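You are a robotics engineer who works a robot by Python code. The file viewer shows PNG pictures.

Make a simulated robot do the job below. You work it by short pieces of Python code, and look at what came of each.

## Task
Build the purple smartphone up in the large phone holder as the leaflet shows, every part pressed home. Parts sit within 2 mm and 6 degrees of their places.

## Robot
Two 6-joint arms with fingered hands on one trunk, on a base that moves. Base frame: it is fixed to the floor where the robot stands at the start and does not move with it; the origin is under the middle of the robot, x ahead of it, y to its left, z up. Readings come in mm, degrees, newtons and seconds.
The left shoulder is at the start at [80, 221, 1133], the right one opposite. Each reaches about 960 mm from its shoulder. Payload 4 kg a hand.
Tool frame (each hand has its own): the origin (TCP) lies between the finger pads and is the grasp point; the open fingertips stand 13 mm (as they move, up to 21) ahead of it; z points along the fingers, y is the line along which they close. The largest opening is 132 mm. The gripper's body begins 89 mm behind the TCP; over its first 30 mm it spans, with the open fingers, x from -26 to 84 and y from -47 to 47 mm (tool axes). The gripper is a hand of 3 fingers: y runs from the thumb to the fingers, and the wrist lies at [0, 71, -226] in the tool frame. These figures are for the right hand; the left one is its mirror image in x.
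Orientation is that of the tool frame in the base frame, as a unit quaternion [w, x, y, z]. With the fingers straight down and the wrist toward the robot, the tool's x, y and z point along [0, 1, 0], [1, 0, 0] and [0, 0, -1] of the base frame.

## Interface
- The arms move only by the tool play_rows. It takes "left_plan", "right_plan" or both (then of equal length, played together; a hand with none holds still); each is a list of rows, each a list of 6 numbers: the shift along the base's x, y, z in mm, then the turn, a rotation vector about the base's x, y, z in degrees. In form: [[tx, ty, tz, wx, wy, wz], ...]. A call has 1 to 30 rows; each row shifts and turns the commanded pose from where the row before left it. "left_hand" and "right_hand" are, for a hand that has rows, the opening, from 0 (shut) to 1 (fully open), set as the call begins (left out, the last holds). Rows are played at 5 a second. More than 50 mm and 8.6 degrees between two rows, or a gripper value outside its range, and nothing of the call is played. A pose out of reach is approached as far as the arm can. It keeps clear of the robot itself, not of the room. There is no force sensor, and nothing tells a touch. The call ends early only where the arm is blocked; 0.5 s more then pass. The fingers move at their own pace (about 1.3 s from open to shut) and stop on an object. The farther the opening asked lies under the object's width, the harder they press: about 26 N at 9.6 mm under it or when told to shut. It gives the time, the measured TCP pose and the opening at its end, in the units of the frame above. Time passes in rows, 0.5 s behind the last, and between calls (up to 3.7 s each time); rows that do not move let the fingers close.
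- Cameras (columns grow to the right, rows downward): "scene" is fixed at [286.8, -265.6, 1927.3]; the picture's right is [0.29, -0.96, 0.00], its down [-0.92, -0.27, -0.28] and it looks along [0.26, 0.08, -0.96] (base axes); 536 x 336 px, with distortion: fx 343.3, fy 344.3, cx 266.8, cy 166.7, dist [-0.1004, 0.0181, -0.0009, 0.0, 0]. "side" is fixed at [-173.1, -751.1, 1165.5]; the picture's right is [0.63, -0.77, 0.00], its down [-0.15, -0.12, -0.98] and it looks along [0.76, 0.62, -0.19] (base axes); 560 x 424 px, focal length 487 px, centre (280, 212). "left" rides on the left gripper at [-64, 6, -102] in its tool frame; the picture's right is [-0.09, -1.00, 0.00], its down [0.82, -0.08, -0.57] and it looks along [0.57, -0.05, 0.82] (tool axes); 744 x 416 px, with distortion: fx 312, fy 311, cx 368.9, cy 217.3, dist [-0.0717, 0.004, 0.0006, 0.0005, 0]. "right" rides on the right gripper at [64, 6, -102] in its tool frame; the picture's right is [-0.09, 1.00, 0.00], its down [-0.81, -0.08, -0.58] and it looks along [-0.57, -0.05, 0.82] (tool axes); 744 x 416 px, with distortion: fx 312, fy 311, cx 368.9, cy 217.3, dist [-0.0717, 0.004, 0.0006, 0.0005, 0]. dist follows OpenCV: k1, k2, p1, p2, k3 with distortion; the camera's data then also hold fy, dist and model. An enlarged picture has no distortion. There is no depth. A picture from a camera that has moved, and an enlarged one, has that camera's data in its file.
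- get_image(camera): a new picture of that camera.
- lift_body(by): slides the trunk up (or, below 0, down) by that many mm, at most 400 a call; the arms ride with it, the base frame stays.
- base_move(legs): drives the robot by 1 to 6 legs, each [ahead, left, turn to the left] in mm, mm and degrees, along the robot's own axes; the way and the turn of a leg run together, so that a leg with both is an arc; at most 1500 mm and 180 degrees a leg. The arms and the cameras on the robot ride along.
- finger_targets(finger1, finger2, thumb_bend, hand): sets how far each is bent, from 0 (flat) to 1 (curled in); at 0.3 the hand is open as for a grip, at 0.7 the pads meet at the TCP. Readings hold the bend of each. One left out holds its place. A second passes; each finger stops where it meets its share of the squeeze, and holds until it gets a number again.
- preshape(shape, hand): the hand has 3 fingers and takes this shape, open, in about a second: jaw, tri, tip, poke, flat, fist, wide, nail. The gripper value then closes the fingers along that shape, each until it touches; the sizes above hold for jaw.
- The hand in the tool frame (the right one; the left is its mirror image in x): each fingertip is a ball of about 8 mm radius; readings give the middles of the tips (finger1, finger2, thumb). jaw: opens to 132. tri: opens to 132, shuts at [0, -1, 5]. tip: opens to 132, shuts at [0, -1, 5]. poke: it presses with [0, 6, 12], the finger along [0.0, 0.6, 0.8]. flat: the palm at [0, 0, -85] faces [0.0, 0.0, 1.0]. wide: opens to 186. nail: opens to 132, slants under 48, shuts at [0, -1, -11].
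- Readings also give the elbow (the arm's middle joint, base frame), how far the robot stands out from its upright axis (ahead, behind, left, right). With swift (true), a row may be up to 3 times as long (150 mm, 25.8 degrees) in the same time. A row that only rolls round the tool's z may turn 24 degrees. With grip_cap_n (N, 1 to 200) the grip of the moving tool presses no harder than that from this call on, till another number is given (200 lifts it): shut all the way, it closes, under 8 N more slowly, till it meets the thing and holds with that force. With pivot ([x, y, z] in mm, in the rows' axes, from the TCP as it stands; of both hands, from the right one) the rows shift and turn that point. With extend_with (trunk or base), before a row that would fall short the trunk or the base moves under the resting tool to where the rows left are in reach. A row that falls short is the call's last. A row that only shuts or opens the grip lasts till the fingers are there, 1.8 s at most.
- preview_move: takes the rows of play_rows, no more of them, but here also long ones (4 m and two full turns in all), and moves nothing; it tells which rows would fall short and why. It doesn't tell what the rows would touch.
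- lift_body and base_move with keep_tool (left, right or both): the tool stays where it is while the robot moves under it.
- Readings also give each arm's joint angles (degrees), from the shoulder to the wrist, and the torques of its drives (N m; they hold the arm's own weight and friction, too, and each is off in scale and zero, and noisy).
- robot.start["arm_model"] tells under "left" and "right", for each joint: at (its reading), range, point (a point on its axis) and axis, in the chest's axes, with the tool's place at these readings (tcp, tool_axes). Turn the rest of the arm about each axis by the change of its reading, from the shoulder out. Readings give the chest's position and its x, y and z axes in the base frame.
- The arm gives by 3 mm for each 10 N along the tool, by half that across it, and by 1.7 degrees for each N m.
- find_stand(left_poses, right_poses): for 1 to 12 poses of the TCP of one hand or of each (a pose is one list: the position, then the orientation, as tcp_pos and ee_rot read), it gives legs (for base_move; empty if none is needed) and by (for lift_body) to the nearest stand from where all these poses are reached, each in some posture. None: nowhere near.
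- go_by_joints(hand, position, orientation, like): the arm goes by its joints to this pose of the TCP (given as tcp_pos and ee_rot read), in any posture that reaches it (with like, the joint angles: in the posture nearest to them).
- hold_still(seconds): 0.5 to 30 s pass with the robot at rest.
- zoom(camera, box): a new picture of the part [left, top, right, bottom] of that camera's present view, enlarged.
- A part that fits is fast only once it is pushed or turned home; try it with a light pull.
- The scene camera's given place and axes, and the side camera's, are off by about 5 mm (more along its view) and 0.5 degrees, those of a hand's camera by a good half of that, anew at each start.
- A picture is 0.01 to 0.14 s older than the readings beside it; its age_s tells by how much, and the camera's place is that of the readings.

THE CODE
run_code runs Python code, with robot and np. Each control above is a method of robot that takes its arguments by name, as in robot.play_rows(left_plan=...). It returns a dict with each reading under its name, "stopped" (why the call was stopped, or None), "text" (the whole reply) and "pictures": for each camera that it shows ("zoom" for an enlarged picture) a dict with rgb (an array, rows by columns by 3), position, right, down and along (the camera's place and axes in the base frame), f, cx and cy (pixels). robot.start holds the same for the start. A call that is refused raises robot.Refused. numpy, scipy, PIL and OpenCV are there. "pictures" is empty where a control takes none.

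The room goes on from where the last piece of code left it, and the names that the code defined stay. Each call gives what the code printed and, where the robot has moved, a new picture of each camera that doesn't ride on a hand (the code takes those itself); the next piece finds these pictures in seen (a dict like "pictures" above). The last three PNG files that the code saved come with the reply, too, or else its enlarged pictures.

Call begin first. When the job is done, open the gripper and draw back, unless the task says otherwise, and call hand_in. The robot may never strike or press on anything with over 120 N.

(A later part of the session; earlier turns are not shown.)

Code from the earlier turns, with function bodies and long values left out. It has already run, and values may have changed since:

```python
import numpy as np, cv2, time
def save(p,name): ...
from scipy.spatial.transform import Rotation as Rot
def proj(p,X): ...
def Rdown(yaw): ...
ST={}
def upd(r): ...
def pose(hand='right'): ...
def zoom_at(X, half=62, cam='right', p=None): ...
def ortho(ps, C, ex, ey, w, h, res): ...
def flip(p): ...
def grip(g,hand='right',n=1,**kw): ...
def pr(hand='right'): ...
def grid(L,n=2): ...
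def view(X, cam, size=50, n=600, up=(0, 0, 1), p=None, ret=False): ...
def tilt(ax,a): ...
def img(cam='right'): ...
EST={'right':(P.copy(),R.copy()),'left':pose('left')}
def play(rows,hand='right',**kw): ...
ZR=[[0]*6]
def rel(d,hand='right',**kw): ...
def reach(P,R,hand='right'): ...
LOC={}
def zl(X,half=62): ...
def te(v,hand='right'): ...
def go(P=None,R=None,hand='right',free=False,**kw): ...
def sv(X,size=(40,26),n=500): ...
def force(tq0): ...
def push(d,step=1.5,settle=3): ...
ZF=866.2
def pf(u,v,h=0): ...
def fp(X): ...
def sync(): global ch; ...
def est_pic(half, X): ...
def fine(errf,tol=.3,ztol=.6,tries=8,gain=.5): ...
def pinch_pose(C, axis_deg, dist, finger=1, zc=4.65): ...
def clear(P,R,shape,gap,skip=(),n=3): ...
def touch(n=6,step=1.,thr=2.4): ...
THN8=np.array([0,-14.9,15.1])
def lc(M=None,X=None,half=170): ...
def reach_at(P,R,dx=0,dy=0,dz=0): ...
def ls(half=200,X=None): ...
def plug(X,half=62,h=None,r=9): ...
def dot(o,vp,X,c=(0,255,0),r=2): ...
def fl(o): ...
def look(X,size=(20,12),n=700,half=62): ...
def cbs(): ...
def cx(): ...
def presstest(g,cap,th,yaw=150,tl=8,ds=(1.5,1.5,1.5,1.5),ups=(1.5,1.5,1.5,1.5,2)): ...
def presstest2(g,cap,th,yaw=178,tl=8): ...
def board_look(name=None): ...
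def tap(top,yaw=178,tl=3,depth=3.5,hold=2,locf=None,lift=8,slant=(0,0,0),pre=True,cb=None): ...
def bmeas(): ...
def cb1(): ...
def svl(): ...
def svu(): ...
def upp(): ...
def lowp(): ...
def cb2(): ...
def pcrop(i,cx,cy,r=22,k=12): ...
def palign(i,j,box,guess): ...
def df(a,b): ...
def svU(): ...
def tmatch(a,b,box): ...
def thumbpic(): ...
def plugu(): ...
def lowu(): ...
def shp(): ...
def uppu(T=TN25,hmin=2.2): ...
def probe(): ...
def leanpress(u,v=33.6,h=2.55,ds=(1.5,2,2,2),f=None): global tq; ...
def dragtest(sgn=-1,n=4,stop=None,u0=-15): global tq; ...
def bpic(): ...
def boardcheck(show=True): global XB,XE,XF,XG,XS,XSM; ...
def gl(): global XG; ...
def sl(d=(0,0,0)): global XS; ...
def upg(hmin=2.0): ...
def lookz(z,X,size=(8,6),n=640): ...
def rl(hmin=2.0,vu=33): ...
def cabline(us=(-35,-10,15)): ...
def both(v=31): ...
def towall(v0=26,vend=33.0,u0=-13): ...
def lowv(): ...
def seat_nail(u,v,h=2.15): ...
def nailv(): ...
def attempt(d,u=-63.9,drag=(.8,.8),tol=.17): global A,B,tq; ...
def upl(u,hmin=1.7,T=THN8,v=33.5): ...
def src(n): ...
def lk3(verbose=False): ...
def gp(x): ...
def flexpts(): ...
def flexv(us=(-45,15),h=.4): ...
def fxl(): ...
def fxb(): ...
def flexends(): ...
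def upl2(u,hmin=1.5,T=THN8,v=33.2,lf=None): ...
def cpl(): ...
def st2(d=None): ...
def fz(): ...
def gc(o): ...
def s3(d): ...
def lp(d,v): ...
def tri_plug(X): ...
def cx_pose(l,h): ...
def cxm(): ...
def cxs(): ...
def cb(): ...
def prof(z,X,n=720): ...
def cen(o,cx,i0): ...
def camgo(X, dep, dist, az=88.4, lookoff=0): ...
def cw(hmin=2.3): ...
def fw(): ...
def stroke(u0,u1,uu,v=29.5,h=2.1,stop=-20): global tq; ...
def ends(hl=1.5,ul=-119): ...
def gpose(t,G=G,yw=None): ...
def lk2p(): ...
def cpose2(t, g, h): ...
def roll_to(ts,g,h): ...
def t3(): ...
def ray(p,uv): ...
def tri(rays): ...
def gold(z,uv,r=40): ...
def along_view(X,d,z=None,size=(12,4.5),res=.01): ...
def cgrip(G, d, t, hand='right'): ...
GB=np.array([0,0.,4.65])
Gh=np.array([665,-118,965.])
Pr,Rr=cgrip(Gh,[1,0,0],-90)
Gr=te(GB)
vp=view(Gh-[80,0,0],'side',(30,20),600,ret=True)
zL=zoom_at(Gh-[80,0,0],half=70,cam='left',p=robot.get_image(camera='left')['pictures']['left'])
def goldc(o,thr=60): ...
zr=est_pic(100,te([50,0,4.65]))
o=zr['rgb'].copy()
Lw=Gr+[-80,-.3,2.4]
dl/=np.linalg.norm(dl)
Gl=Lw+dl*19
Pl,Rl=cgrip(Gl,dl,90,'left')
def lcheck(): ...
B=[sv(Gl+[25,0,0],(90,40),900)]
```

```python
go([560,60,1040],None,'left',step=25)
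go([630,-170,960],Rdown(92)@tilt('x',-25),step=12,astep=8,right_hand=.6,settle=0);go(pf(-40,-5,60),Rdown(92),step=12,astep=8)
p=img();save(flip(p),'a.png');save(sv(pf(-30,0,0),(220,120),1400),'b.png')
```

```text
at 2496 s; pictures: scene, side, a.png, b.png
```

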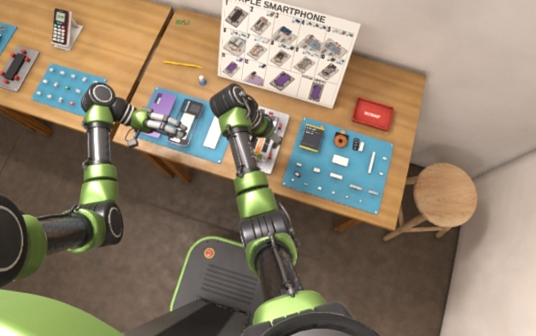

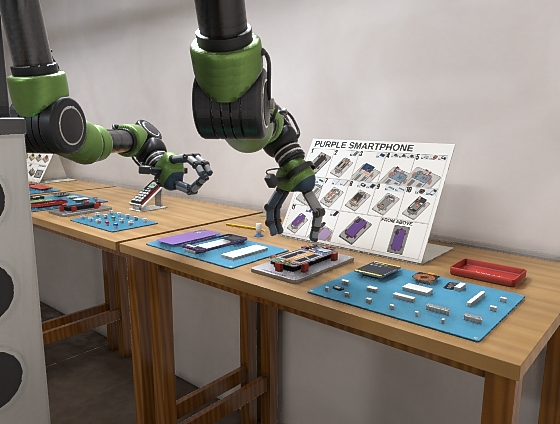

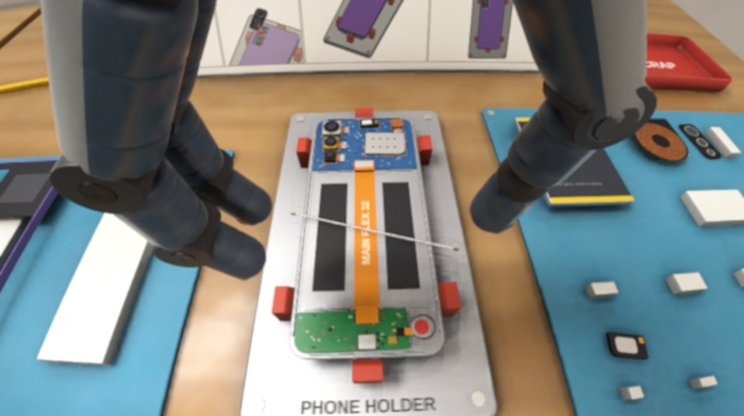

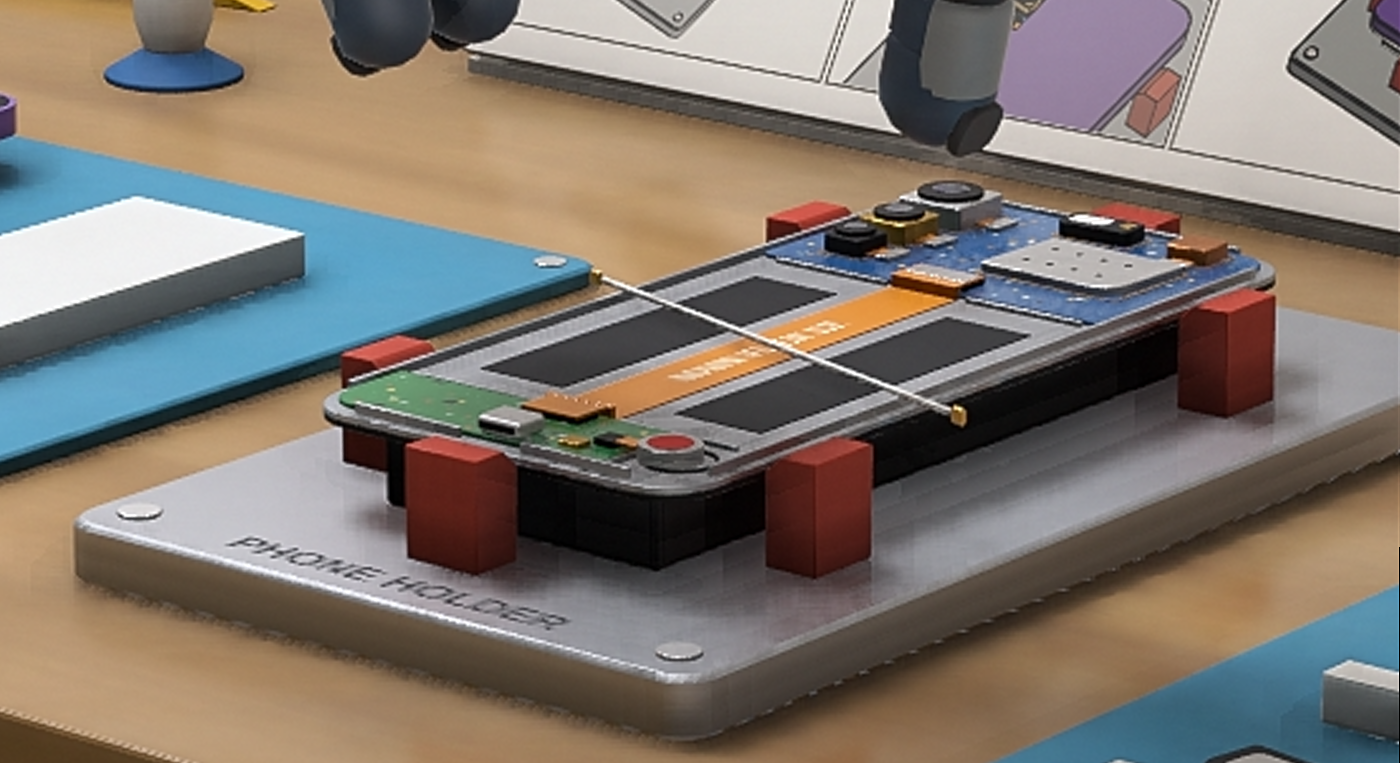

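```python
lc();Lo=plug(pf(-32,-46,2.55),r=8);Up=plug(pf(-10,47,2.55),r=8);print(fp(Lo),fp(Up),np.linalg.norm(Up-Lo))
dc=(Up-Lo)/np.linalg.norm(Up-Lo);yawc=np.degrees(np.arctan2(dc[1],dc[0]));print(yawc)
R=Rdown(yawc+90);P=Lo+dc*30+[0,0,22]-R@[0,6,0]
go(P+[0,0,20],Rdown(130),step=12,astep=8,settle=0);go(P,R,step=10,astep=8);ls()
Lo=plug(Lo,r=4);Up=plug(Up,r=4);print(fp(Lo),fp(Up),np.linalg.norm(Up-Lo));dc=(Up-Lo)/np.linalg.norm(Up-Lo)
nrm=np.cross([0,0,1.],dc);print('camera off the plane',(LOC['cam'][0]-Lo)@nrm,'n',nrm)
O=[]
for X,s in ((Lo,1),(Up,-1)):
    o=ortho(zl(X,62),X+dc*s*3.5,dc*s,-nrm,12,4.5,.01).copy()
    for y in range(25,450,50): o[y,::6]=(255,0,0)
    O.append(o)
save(np.vstack(O),'a.png')
```

```text
[-28.99 -50.04   2.55] [-3.18 42.86  2.55] 96.42307835588865
72.87770365841507
off by [ 0.51 -2.99 -0.05] [ 0.15 -0.07  0.13] [-29.0, 15.4, 0.0, 75.7, -39.4, -83.6, -99.0]
[-28.98 -50.09   2.55] [-3.21 43.94  2.55] 97.4987792748259
camera off the plane -3.9780072513619107 n [-0.96  0.29  0.  ]
at 2499 s; pictures: scene, side, a.png
```

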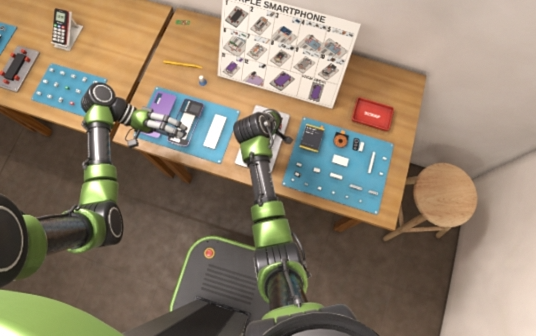

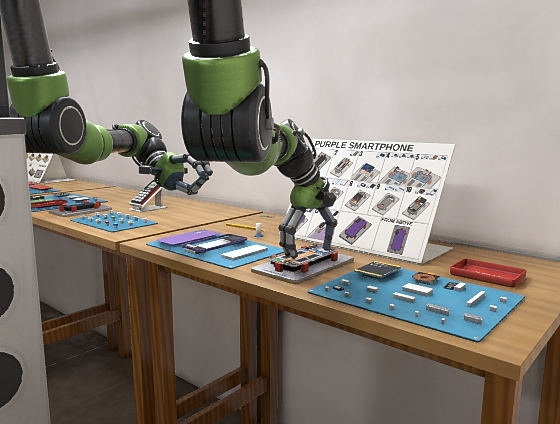

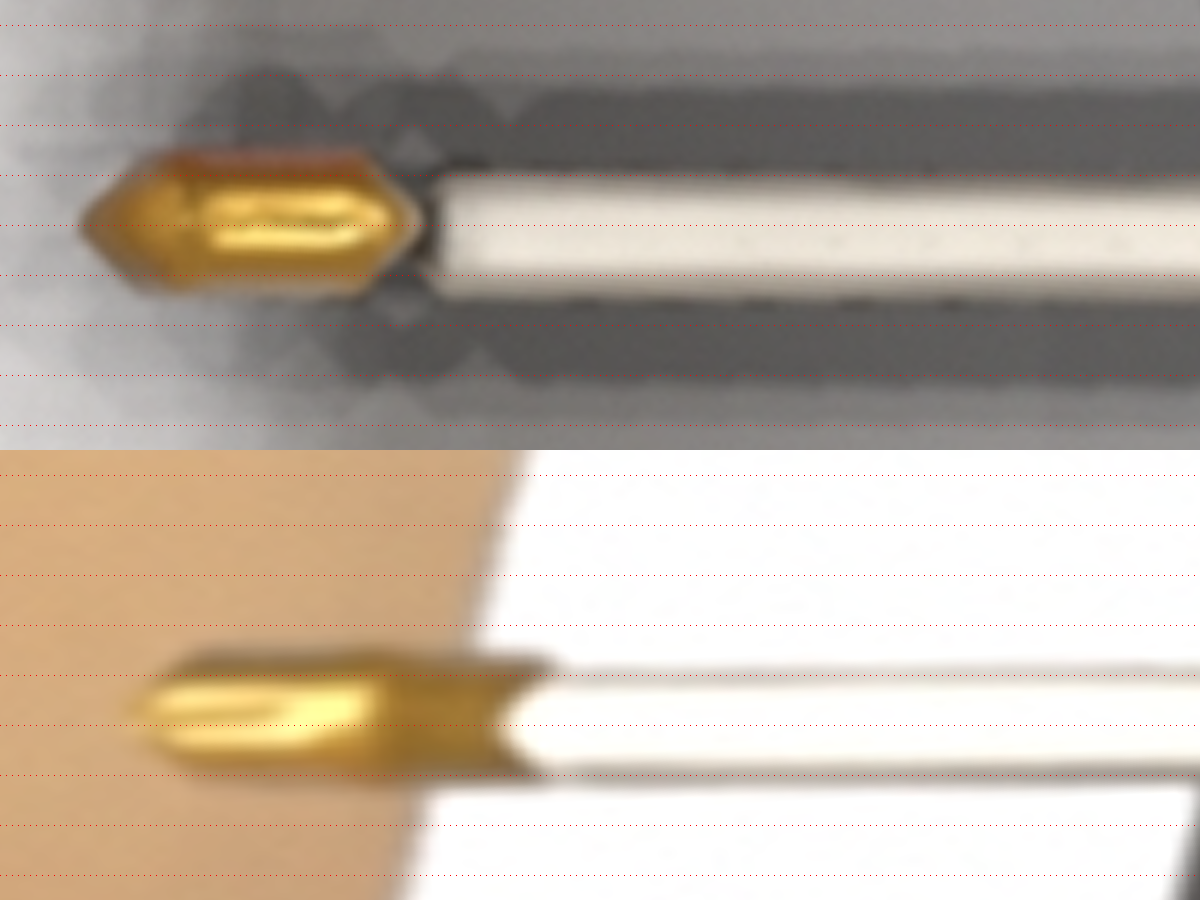

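```python
Lo=pf(-28.98,-50.07,2.55);Up=pf(-3.2,42.9,2.55);dc=(Up-Lo)/np.linalg.norm(Up-Lo);nrm=np.cross([0,0,1.],dc);yawc=np.degrees(np.arctan2(dc[1],dc[0]))
R=Rdown(yawc+90)@tilt('x',-4);top=Lo-dc*1.5+nrm*4.6+[0,0,.25];Pp=top-R@THN8;print(fp(top),reach(Pp,R)[0],clear(Pp,R,'jaw',10.5,n=3))
go(Pp+[0,0,12],R,step=8,astep=5,right_hand=.08);grip(.08,grip_cap_n=200);ls();go(Pp+[0,0,3],R,step=4);ls()
fine(lambda:(ls() and top+[0,0,1.5]-te(THN8)),tol=.4,ztol=.4,gain=.7,tries=4)
A=[];B=[]
def tp(d):
    push(list(d),step=.5,settle=2);ls();print((te(THN8)-Lo)@nrm,fp(te(THN8))[2]);A.append(look(Up,(9,7),320));B.append(sv(Lo,(14,10.9),320))
tp([0,0,-1.5])
for k in range(3): tp(-nrm*1.1)
save(np.vstack([grid([a[:248] for a in A],4),grid([b[:248] for b in B],4)]),'a.png')
```

```text
[-33.81 -50.29   2.8 ] 39.652710032924034 [(2.7, 'cl4', 'f2n'), (2.9, 'wallR', 'f2n'), (4.9, 'floor', 'f2n')]
  e [ 0.56 -0.33 -1.36];  e [ 0.39  0.26 -0.58];  e [-0.63 -0.34  0.  ];  e [-0.    0.47  0.69];
4.300823468043521 2.660683464271756
3.0685049885899613 3.029204146222014
1.6345034850813218 2.678917981454447
1.250666326411977 2.3018938425832403
at 2511 s; pictures: scene, side, a.png
```

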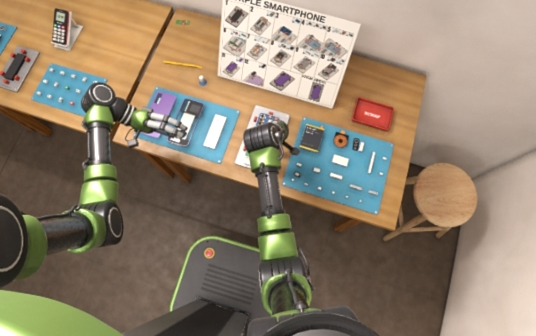

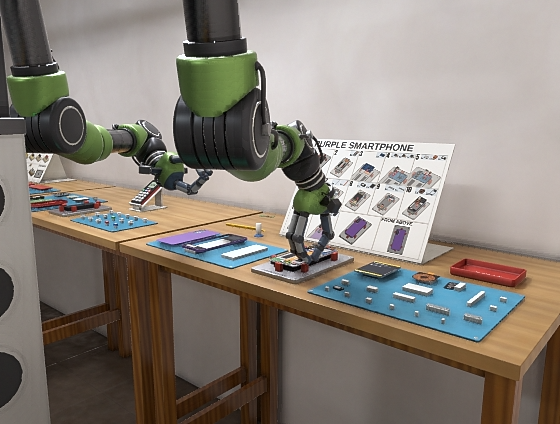

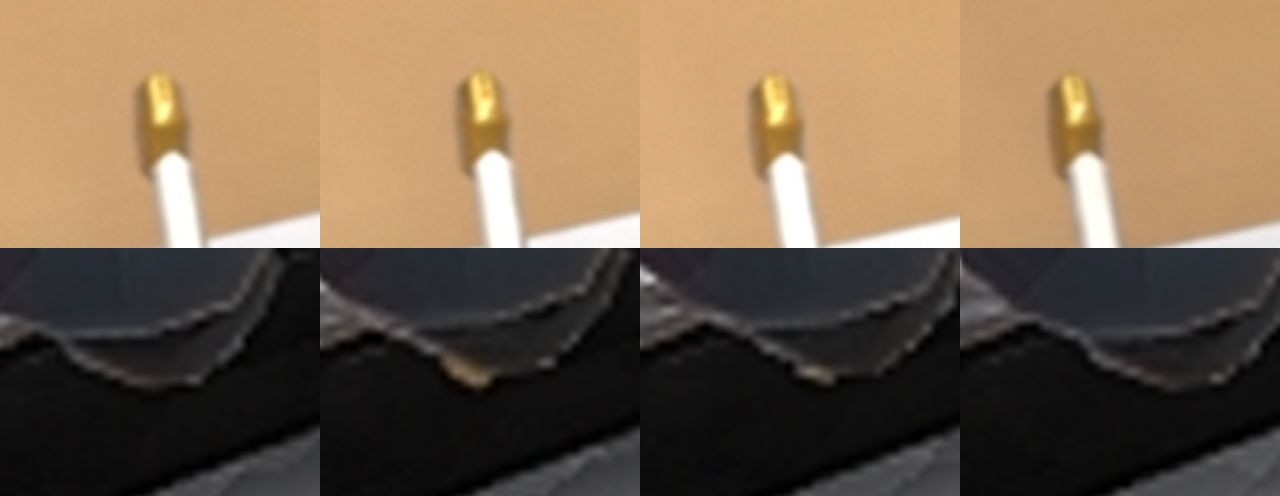

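```python
push(list(nrm*1.5+[0,0,3]),step=1,settle=0);rel([0,0,18],step=6);upd(robot.preshape(shape='nail',hand='right'));grip(.2);pr()
R=Rdown(yawc+90);go((Lo+Up)/2+[0,0,16]+nrm*0,R,step=8,astep=4);ls()
Lo=plug(Lo-nrm*1.5,r=4);Up=plug(Up+nrm*.5,r=4);print(fp(Lo),fp(Up),np.linalg.norm(Up-Lo));dc=(Up-Lo)/np.linalg.norm(Up-Lo);nrm=np.cross([0,0,1.],dc);yawc=np.degrees(np.arctan2(dc[1],dc[0]));Cc=Lo+dc*48.2
tips=np.array(ST['right_fingertips']);FN=np.array([0,tips[:2,1].mean()-5.2,tips[:2,2].mean()+9.0]);print(FN)
R=Rdown(yawc+90)@tilt('x',-2);top=Cc+nrm*3.5;top[2]=ZF+1.4;Pp=top-R@FN;print(reach(Pp,R)[0],clear(Pp,R,'nail',26,n=4))
save(LOC['p'],'a.png')
```

```text
[626.1, -182.2, 906.4] 25.4 nail [0.68, 0.67, 0.48] [[12.2, 20.1, -10.9], [-12.2, 20.8, -11.8], [-0.6, -22.2, -12.6]]
[-26.5  -50.77   2.55] [-3.72 44.41  2.55] 97.8635040842636
[ 0.   15.55 -2.4 ]
44.40840365545155 [(-2.0, 'floor', 'thn'), (0.2, 'flex', 'thn'), (5.2, 'flex_u', 'th'), (5.9, 'board', 'th')]
at 2519 s; pictures: scene, side, a.png
```

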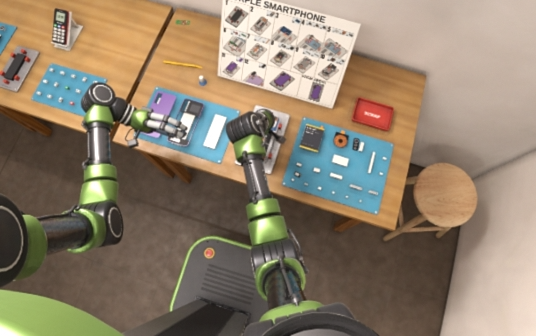

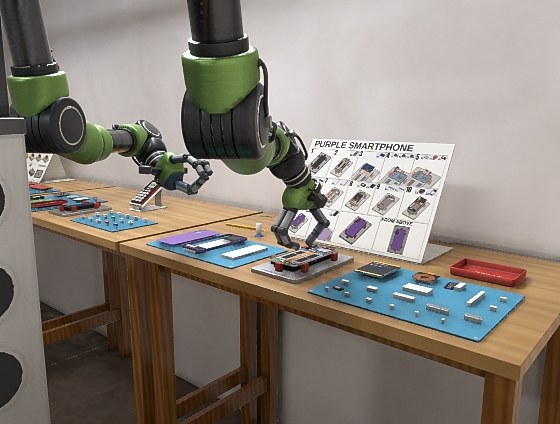

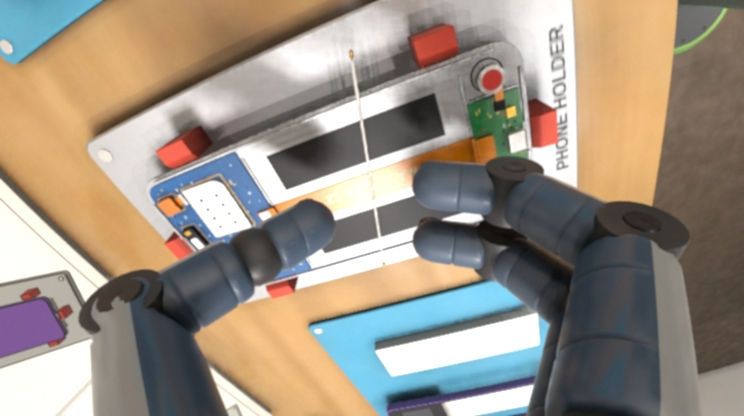

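```python
R=Rdown(yawc+90)@tilt('x',3);top=Cc+nrm*3.2;top[2]=ZF+1.6;Pp=top-R@FN;print(reach(Pp,R)[0],clear(Pp,R,'nail',26,n=4))
go(Pp+[0,0,8],R,step=5,astep=3);ls();go(Pp+[0,0,2.5],R,step=3);ls();tq=ST['right_joint torques']
fine(lambda:(ls() and top-te(FN)),tol=.45,ztol=.4,gain=.7,tries=5)
A=[];B=[]
def tp(d):
    push(list(d),step=.5,settle=2);ls();print(round((te(FN)-Cc)@nrm,2),round(fp(te(FN))[2],2),round(force(tq),1));A.append(look(Up,(9,7),320));B.append(sv(Lo,(14,10.9),320))
tp(-nrm*1.4);tp(-nrm*1.1+[0,0,.3]);tp(-nrm*.9+[0,0,.8]);tp(-nrm*.9+[0,0,.8])
save(np.vstack([grid([a[:248] for a in A],4),grid([b[:248] for b in B],4)]),'a.png')
```

```text
48.73874797328094 [(0.9, 'flex', 'f2n'), (1.2, 'floor', 'f1n'), (6.2, 'flex_u', 'thn'), (7.3, 'board', 'thn')]
  e [ 0.54 -0.42 -1.78];  e [-0.76 -0.02 -0.97];  e [ 0.28 -0.19 -0.25]; ok
2.07 1.56 1.1
0.89 1.69 -1.5
0.23 2.44 -0.2
-0.97 3.97 0.4
at 2528 s; pictures: scene, side, a.png
```

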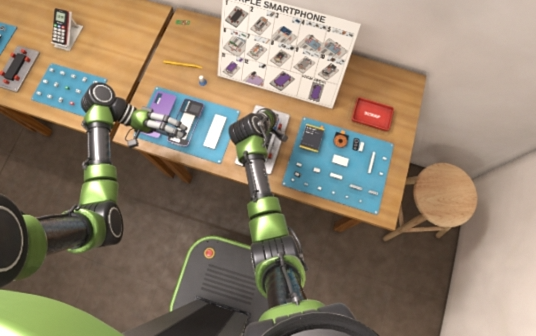

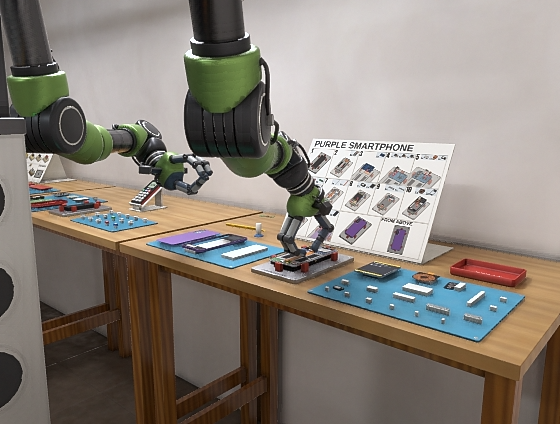

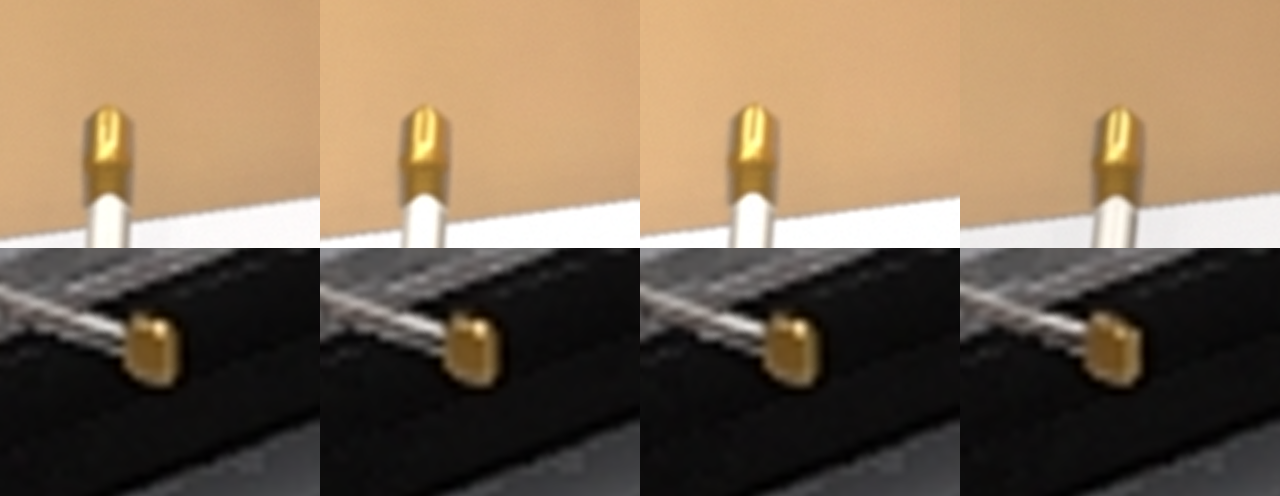

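```python
A=[];B=[]
push(list(nrm*1.2),step=.6,settle=0);tp([0,0,-2.1]);tp(-nrm*1.6);tp(-nrm*1.0);tp(-nrm*.5+[0,0,.6]);tp(-nrm*.5+[0,0,.6]);tp(-nrm*.6+[0,0,.5])
save(np.vstack([grid([a[:248] for a in A],6),grid([b[:248] for b in B],6)]),'a.png');save(sv(Cc,(50,25),1000),'b.png')
```

```text
-0.27 2.14 -0.2
-1.66 2.4 -0.7
-2.83 1.32 -1.1
-2.9 2.35 0.9
-3.1 2.98 0.2
-3.58 3.33 -0.4
at 2535 s; pictures: scene, side, a.png, b.png
```

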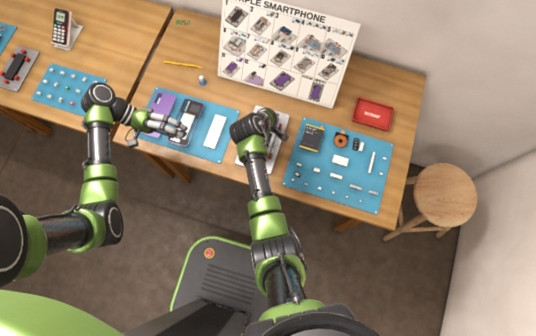

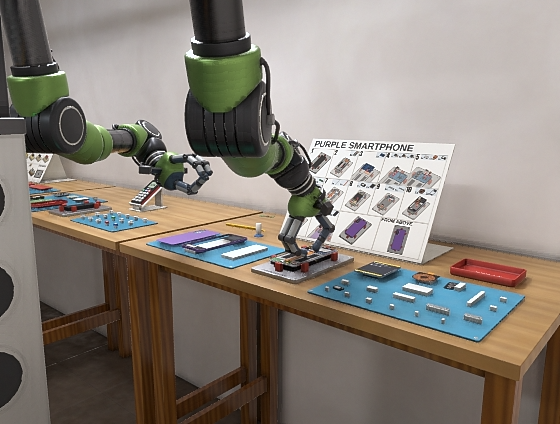

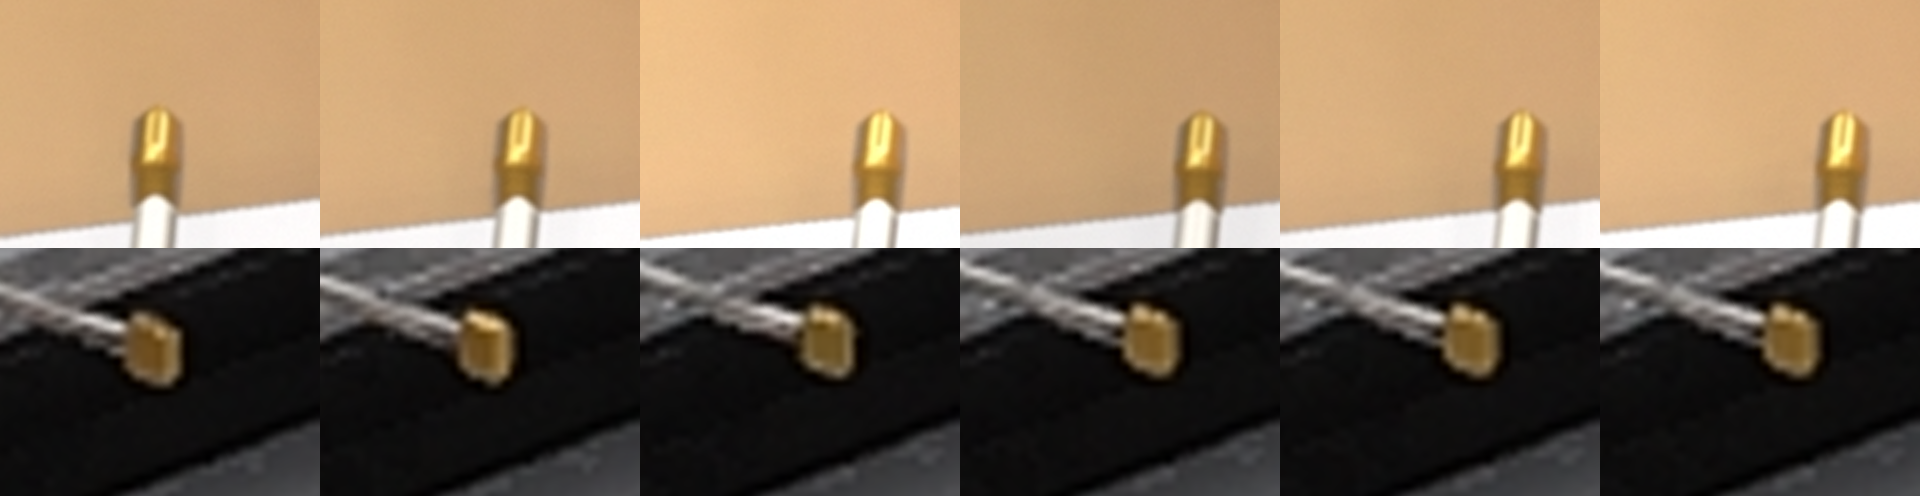

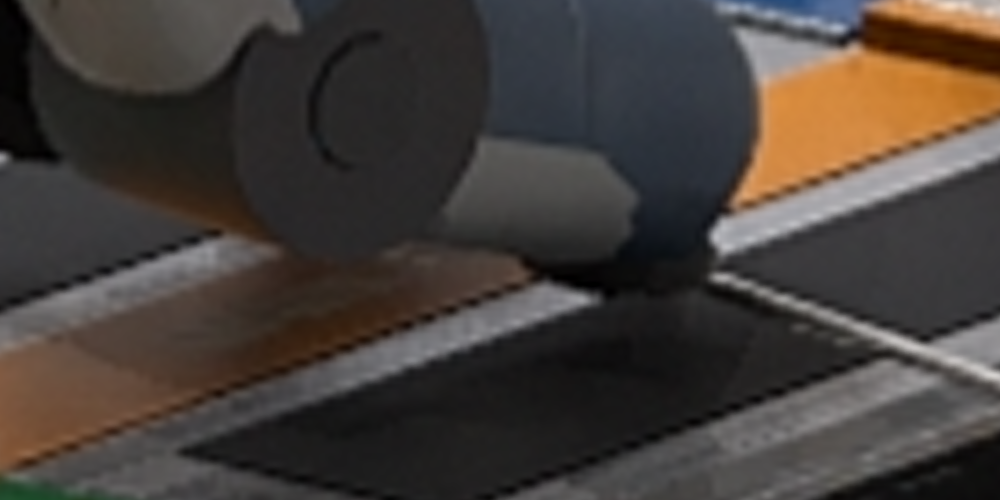

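```python
A=[];B=[]
push(list(nrm*1.5),step=.8,settle=0);tp([0,0,-2.7]);tp(-nrm*3.2)
play([list(-nrm*.65+[0,0,.65])+[0,0,0]]*6+ZR*2);tp([0,0,.3])
save(np.vstack([grid([a[:248] for a in A],3),grid([b[:248] for b in B],3)]),'a.png');save(sv(Cc,(70,35),1000),'b.png')
```

```text
-2.84 0.93 -0.5
-5.63 0.54 -1.6
-9.48 4.3 -0.7
at 2542 s; pictures: scene, side, a.png, b.png
```

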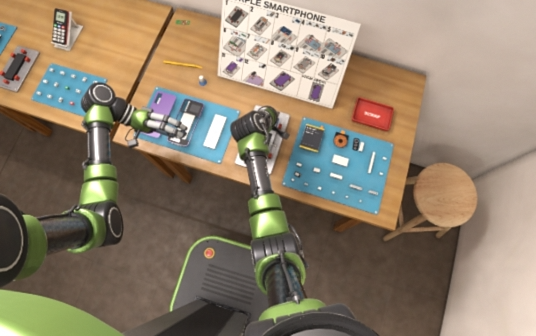

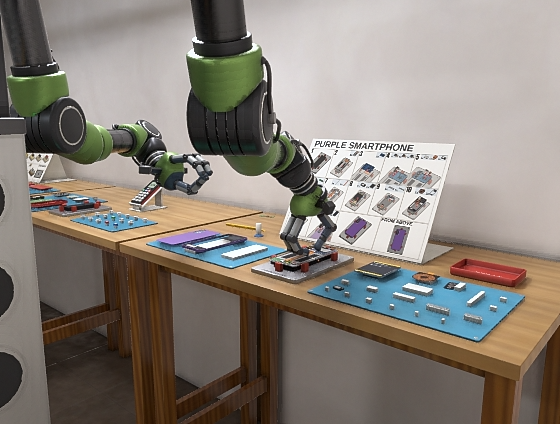

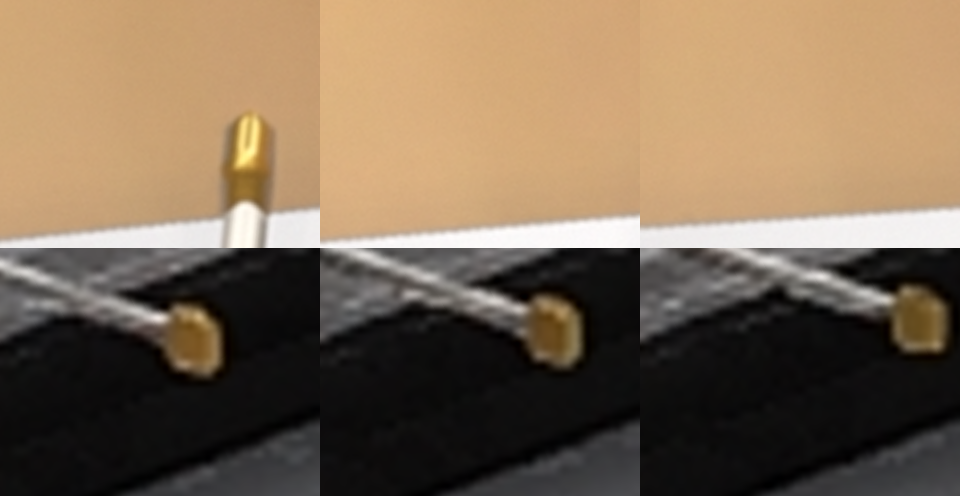

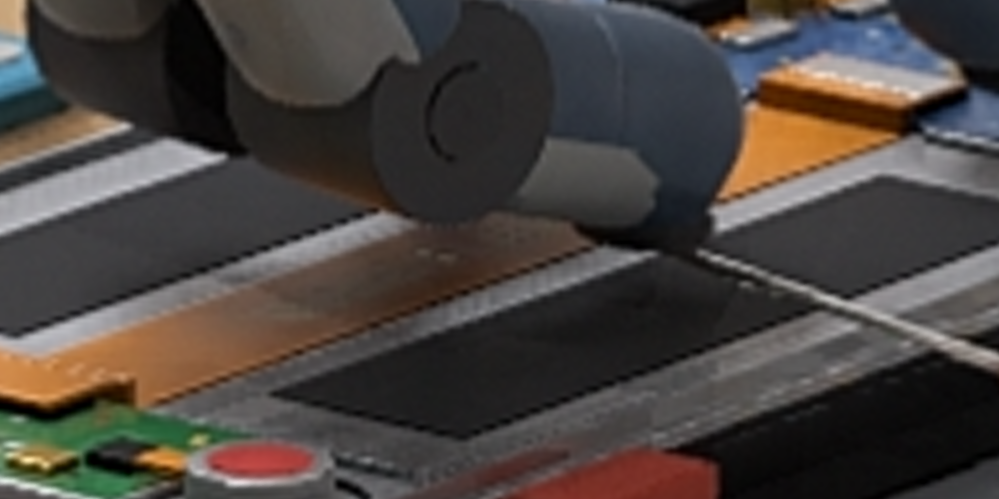

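```python
rel([0,0,18],step=6);upd(robot.preshape(shape='jaw',hand='right'));grip(.35);go((Lo+Up)/2+[5,-15,26],Rdown(yawc+90),step=8);ls()
Lo=plug(Lo-nrm*7.5,r=7);Up=plug(Up-nrm*8,r=6);print(fp(Lo),fp(Up),np.linalg.norm(Up-Lo));dc=(Up-Lo)/np.linalg.norm(Up-Lo);nrm=np.cross([0,0,1.],dc);yawc=np.degrees(np.arctan2(dc[1],dc[0]));print(yawc)
def twist(t,f=-1,dist=16.4):
    P,R=pinch_pose(Lo,yawc+90,dist,f);Q=Rot.from_rotvec(-dc*t,degrees=True).as_matrix();return Lo+Q@(P-Lo),Q@R
for f in (-1,1):
  for t in (15,0,-30,-45,-55):
    P,R=twist(t,f);print(f,t,R[:,2].round(2),[round(reach_at(P,R,dx,dy,dz)[0]) for dx,dy,dz in ((0,0,0),(0,0,60),(0,0,120),(60,0,60),(0,-150,60),(0,150,60))],clear(P,R,'jaw',0,n=2),clear(P,R,'jaw',4,n=1))
print(ST['trunk travel left (down, up)'],ST['stands out'])
```

```text
[-19.45 -52.69   2.55] [ 4.02 44.1   2.55] 99.59464396306927
74.7705435421963
-1 15 [ 0.25 -0.07 -0.97] [-32, -23, -13, -15, 18, -67] [(3.6, 'plate', 'f2n'), (5.5, 'cl4', 'f2')] [(3.3, 'plate', 'f2n')]
-1 0 [ 0.  0. -1.] [-56, -50, -42, -42, -8, -96] [(6.3, 'plate', 'thn'), (7.5, 'floor', 'f2')] [(6.3, 'plate', 'thn')]
-1 -30 [-0.48  0.13 -0.87] [-86, -90, -90, -82, -56, -134] [(0.9, 'plate', 'thn'), (5.6, 'floor', 'th')] [(0.2, 'plate', 'thn')]
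-1 -45 [-0.68  0.19 -0.71] [-96, -107, -118, -97, -83, -146] [(-0.4, 'plate', 'thn'), (3.0, 'wallR', 'th')] [(-1.3, 'plate', 'thn')]
-1 -55 [-0.79  0.22 -0.57] [-104, -119, -136, -106, -102, -156] [(-1.3, 'wallR', 'th'), (-1.1, 'floor', 'th')] [(-2.7, 'floor', 'th')]
1 15 [ 0.25 -0.07 -0.97] [34, 38, 10, 36, -9, 52] [(-5.8, 'wallR', 'f2'), (-3.9, 'floor', 'f2n')] [(-6.2, 'wallR', 'f2')]
1 0 [ 0.  0. -1.] [30, 32, -4, 34, -17, 45] [(-7.6, 'wallR', 'f2'), (-5.8, 'floor', 'f2')] [(-7.6, 'wallR', 'f2')]
1 -30 [-0.48  0.13 -0.87] [-1, -26, -54, 6, -60, -11] [(-8.7, 'floor', 'f2'), (-8.0, 'wallR', 'f2')] [(-8.8, 'floor', 'f2')]
1 -45 [-0.68  0.19 -0.71] [-35, -60, -87, -31, -89, -48] [(-9.0, 'floor', 'f2'), (-8.3, 'wallR', 'f2')] [(-10.0, 'floor', 'f2')]
1 -55 [-0.79  0.22 -0.57] [-59, -84, -110, -55, -111, -73] [(-9.3, 'floor', 'f2'), (-8.5, 'wallR', 'f2')] [(-10.6, 'floor', 'f2')]
[-774.0, 66.0] [621.0, 290.0, 467.0, 316.0]
at 2548 s; pictures: scene, side, 7173_zoom.png, 7174_zoom.png, 7175_zoom.png
```

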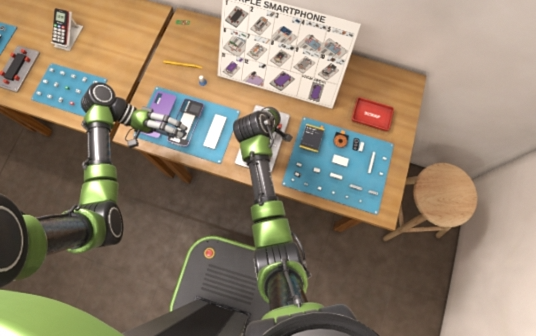

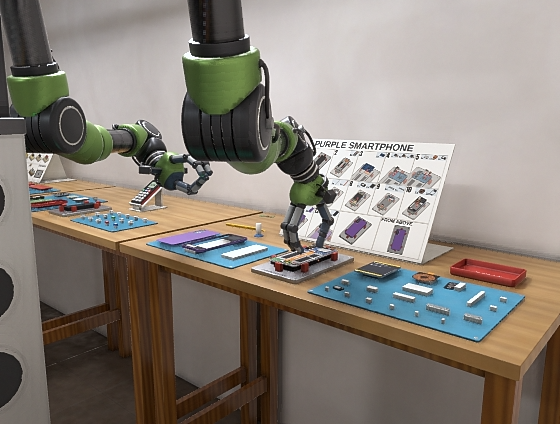

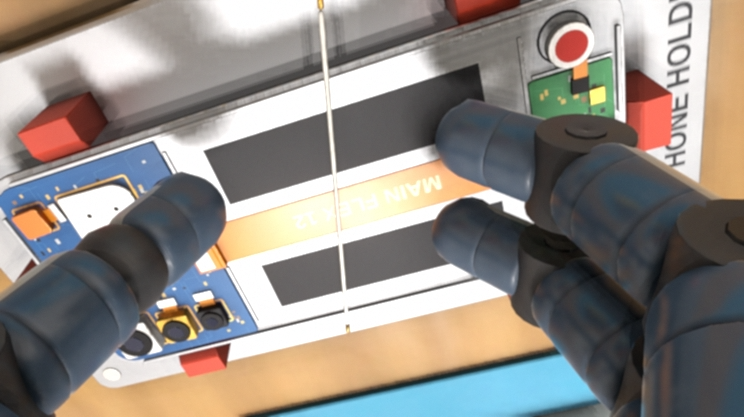

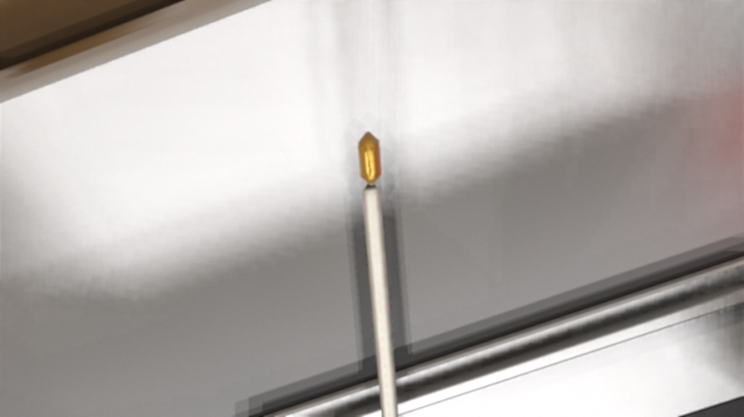

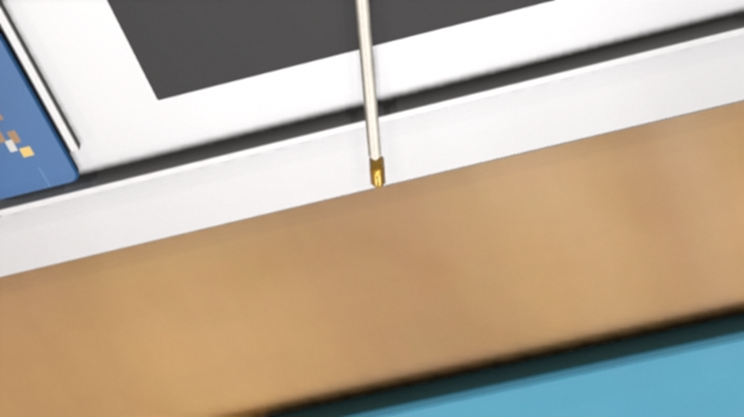

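```python
go(pf(-15,-12,24),Rdown(yawc+90),step=6);sync();ls();ls();print(fp(EST['right'][0]),fp(pose()[0]))
Lo=plug(pf(-19.5,-51.5,2.6),r=4);Up=plug(pf(3.8,42,2.6),r=5);print(fp(Lo),fp(Up),np.linalg.norm(Up-Lo));dc=(Up-Lo)/np.linalg.norm(Up-Lo);nrm=np.cross([0,0,1.],dc);yawc=np.degrees(np.arctan2(dc[1],dc[0]))
upd(robot.preshape(shape='nail',hand='right'));grip(.04,grip_cap_n=14);pr()
Gc=Lo+dc*25;Rn=Rdown(yawc+90);GN=np.array([0,-1.2,-2.9]);Pn=Gc-Rn@GN;print(fp(Gc),reach(Pn,Rn)[0],clear(Pn,Rn,'nail',5,n=4))
go(Pn+[0,0,12],Rn,step=6,astep=5);ls();go(Pn+[0,0,3],Rn,step=3);ls();print(Pn-EST['right'][0])
z=zl(Gc,100);o=z['rgb'].copy();dot(o,z,[Lo+dc*s for s in np.arange(0,80,4)],(255,0,0));save(fl(o),'a.png');save(sv(Gc+[0,0,3],(50,28),900),'b.png')
```

```text
[-14.66 -12.27  23.42] [-14.7  -11.11  24.1 ]
[-19.54 -52.65   2.6 ] [ 3.77 43.22  2.6 ] 98.66880511748249
[657.8, -146.3, 890.2] 5.1 nail [0.73, 0.74, 0.56] [[12.3, 9.8, -10.7], [-11.1, 10.0, -11.4], [0.1, -11.2, -12.1]]
[-13.64 -28.36   2.6 ] 43.77689308089691 [(-0.2, 'wallR', 'thn'), (-0.0, 'floor', 'thn'), (3.7, 'flex', 'f2n'), (4.6, 'cl4', 'f1')]
[ 0.63 -0.52 -2.55]
at 2556 s; pictures: scene, side, a.png, b.png
```

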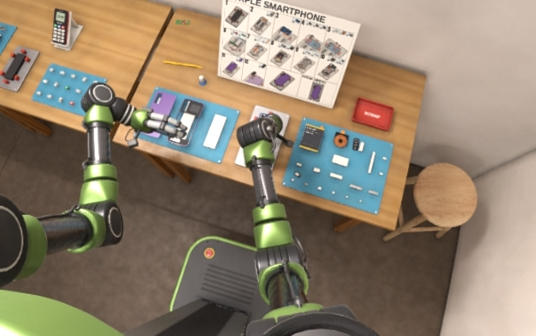

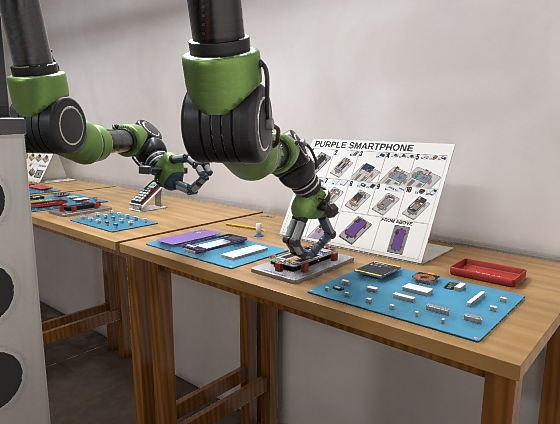

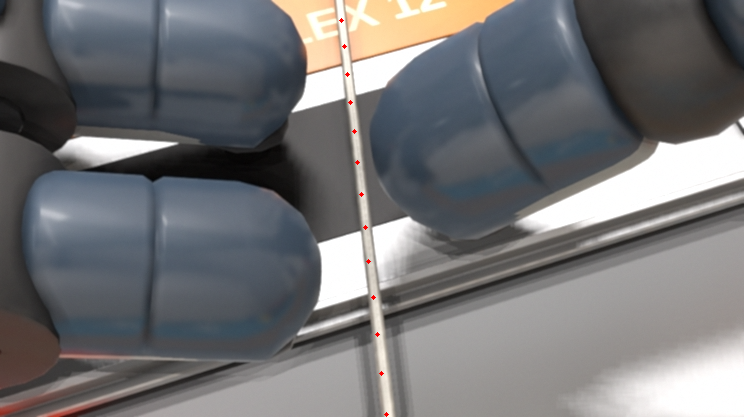

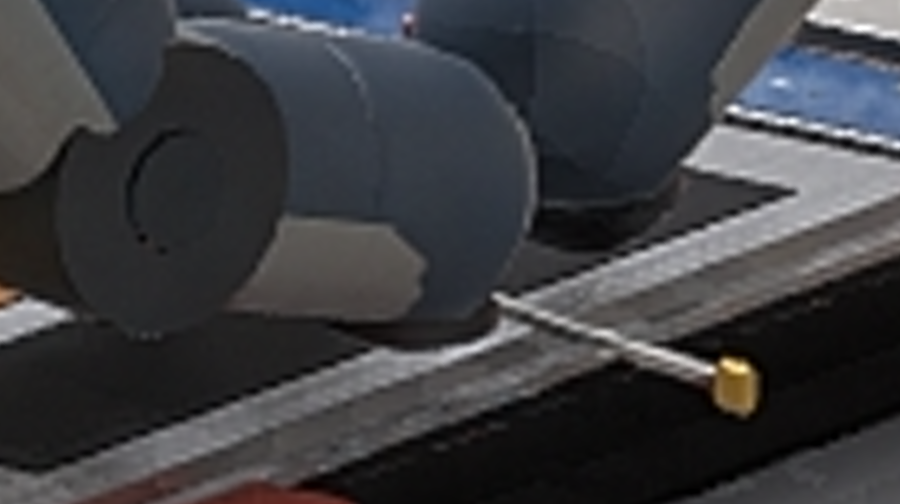

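```python
Gc=Lo+dc*26.5;Pn=Gc-Rn@GN;push(list(Pn-EST['right'][0]+[0,0,1.0]),step=1);touch(n=6,step=.5,thr=1.5);keep=EST['right'];ls();print(Pn-EST['right'][0],Pn-keep[0]);pr()
push([0,0,.7],step=.7);B=[sv(Gc+[0,0,1],(44,22),750)]
grip(0,grip_cap_n=14,n=1);grip(0,n=4);pr();B.append(sv(Gc+[0,0,1],(44,22),750))
push([0,0,3.5],step=.8);pr();ls();B.append(sv(Gc+[0,0,1],(44,22),750));B.append(sv(Gc+dc*20+[0,0,2],(100,50),750));save(grid(B,2),'b.png')
save(grid([look(Lo+[0,0,3],(12,9),500),look(Up+[0,0,3],(12,9),500)]),'a.png')
```

```text
[(866.4, 866.2, -0.4), (865.9, 866.2, 0.6), (865.4, 865.7, -0.2), (864.9, 865.2, -0.1), (864.4, 866.3, 0.8), (863.9, 866.3, 1.8)]
[-0.09  0.49  0.8 ] [ 0. -0.  2.]
[656.2, -162.0, 866.3] 5.3 nail [0.73, 0.73, 0.56] [[12.1, 10.4, -11.1], [-11.1, 10.0, -11.4], [0.0, -12.4, -11.4]]
[656.4, -161.7, 866.0] 0.0 nail [0.77, 0.77, 0.61] [[12.3, 3.7, -12.3], [-12.3, 3.1, -12.5], [0.2, -3.6, -14.0]]
[657.2, -162.9, 868.3] 0.0 nail [0.77, 0.77, 0.61] [[12.0, 2.9, -11.4], [-11.8, 2.6, -11.5], [0.2, -3.6, -14.0]]
at 2567 s; pictures: scene, side, b.png, a.png
```

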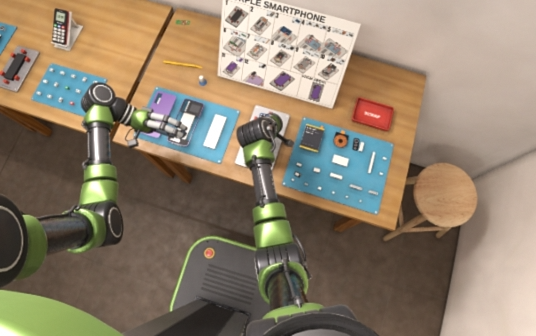

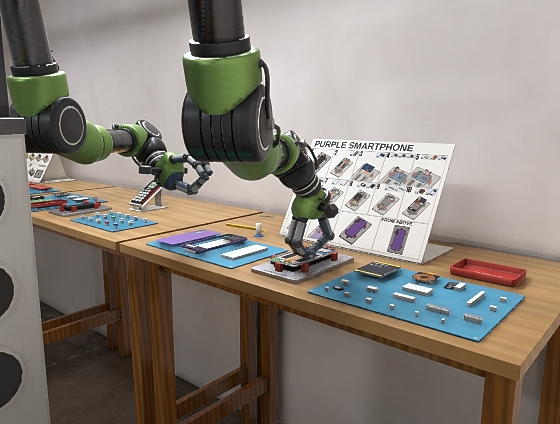

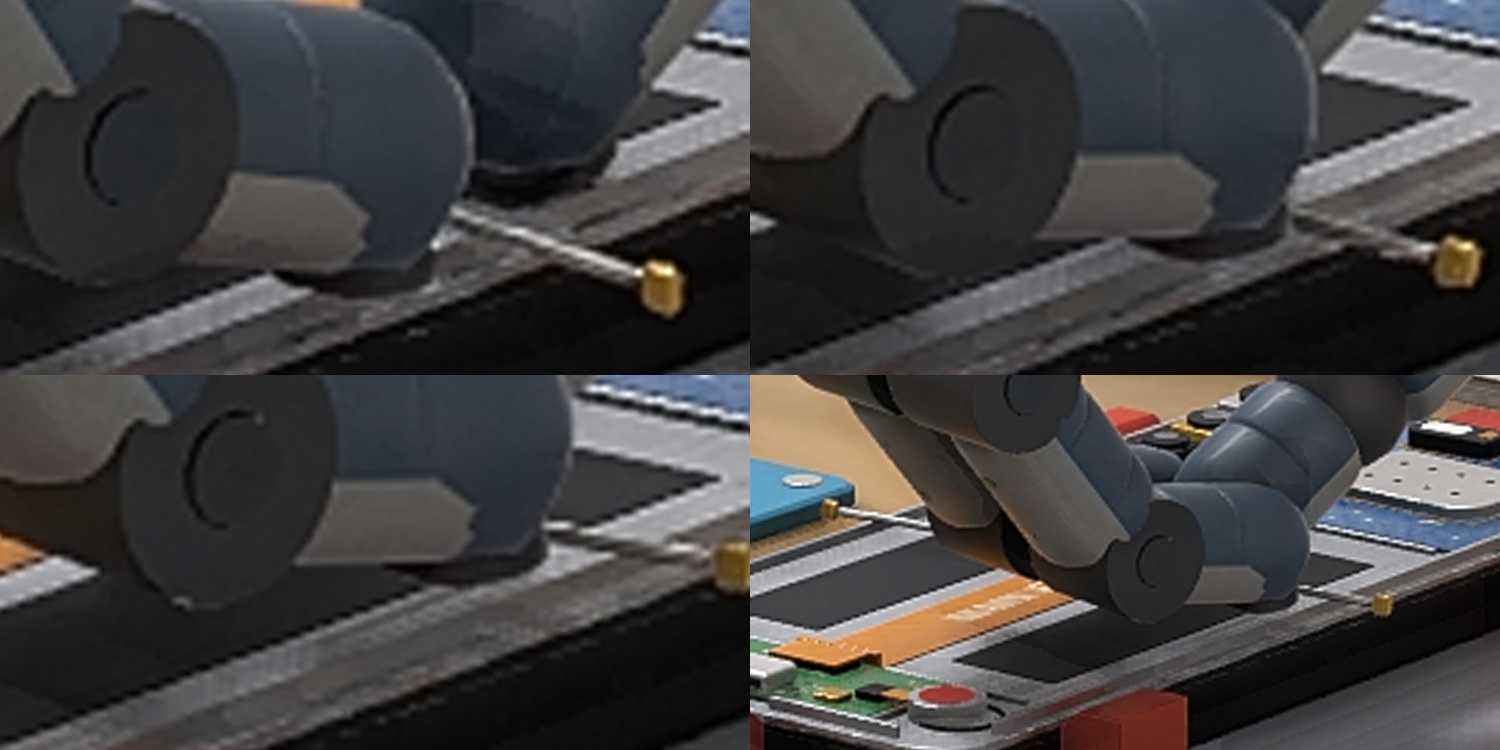

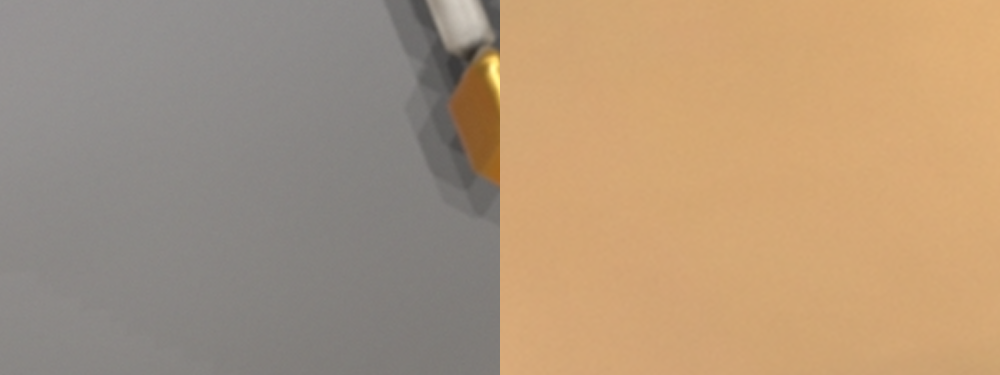

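```python
p=LOC['p'];save(flip(p),'a.png');z=zl(Gc,140);save(flip(z),'b.png');save(sv(pf(-10,0,2),(130,65),1300),'c.png')
```

```text
at 2567 s; pictures: a.png, b.png, c.png
```

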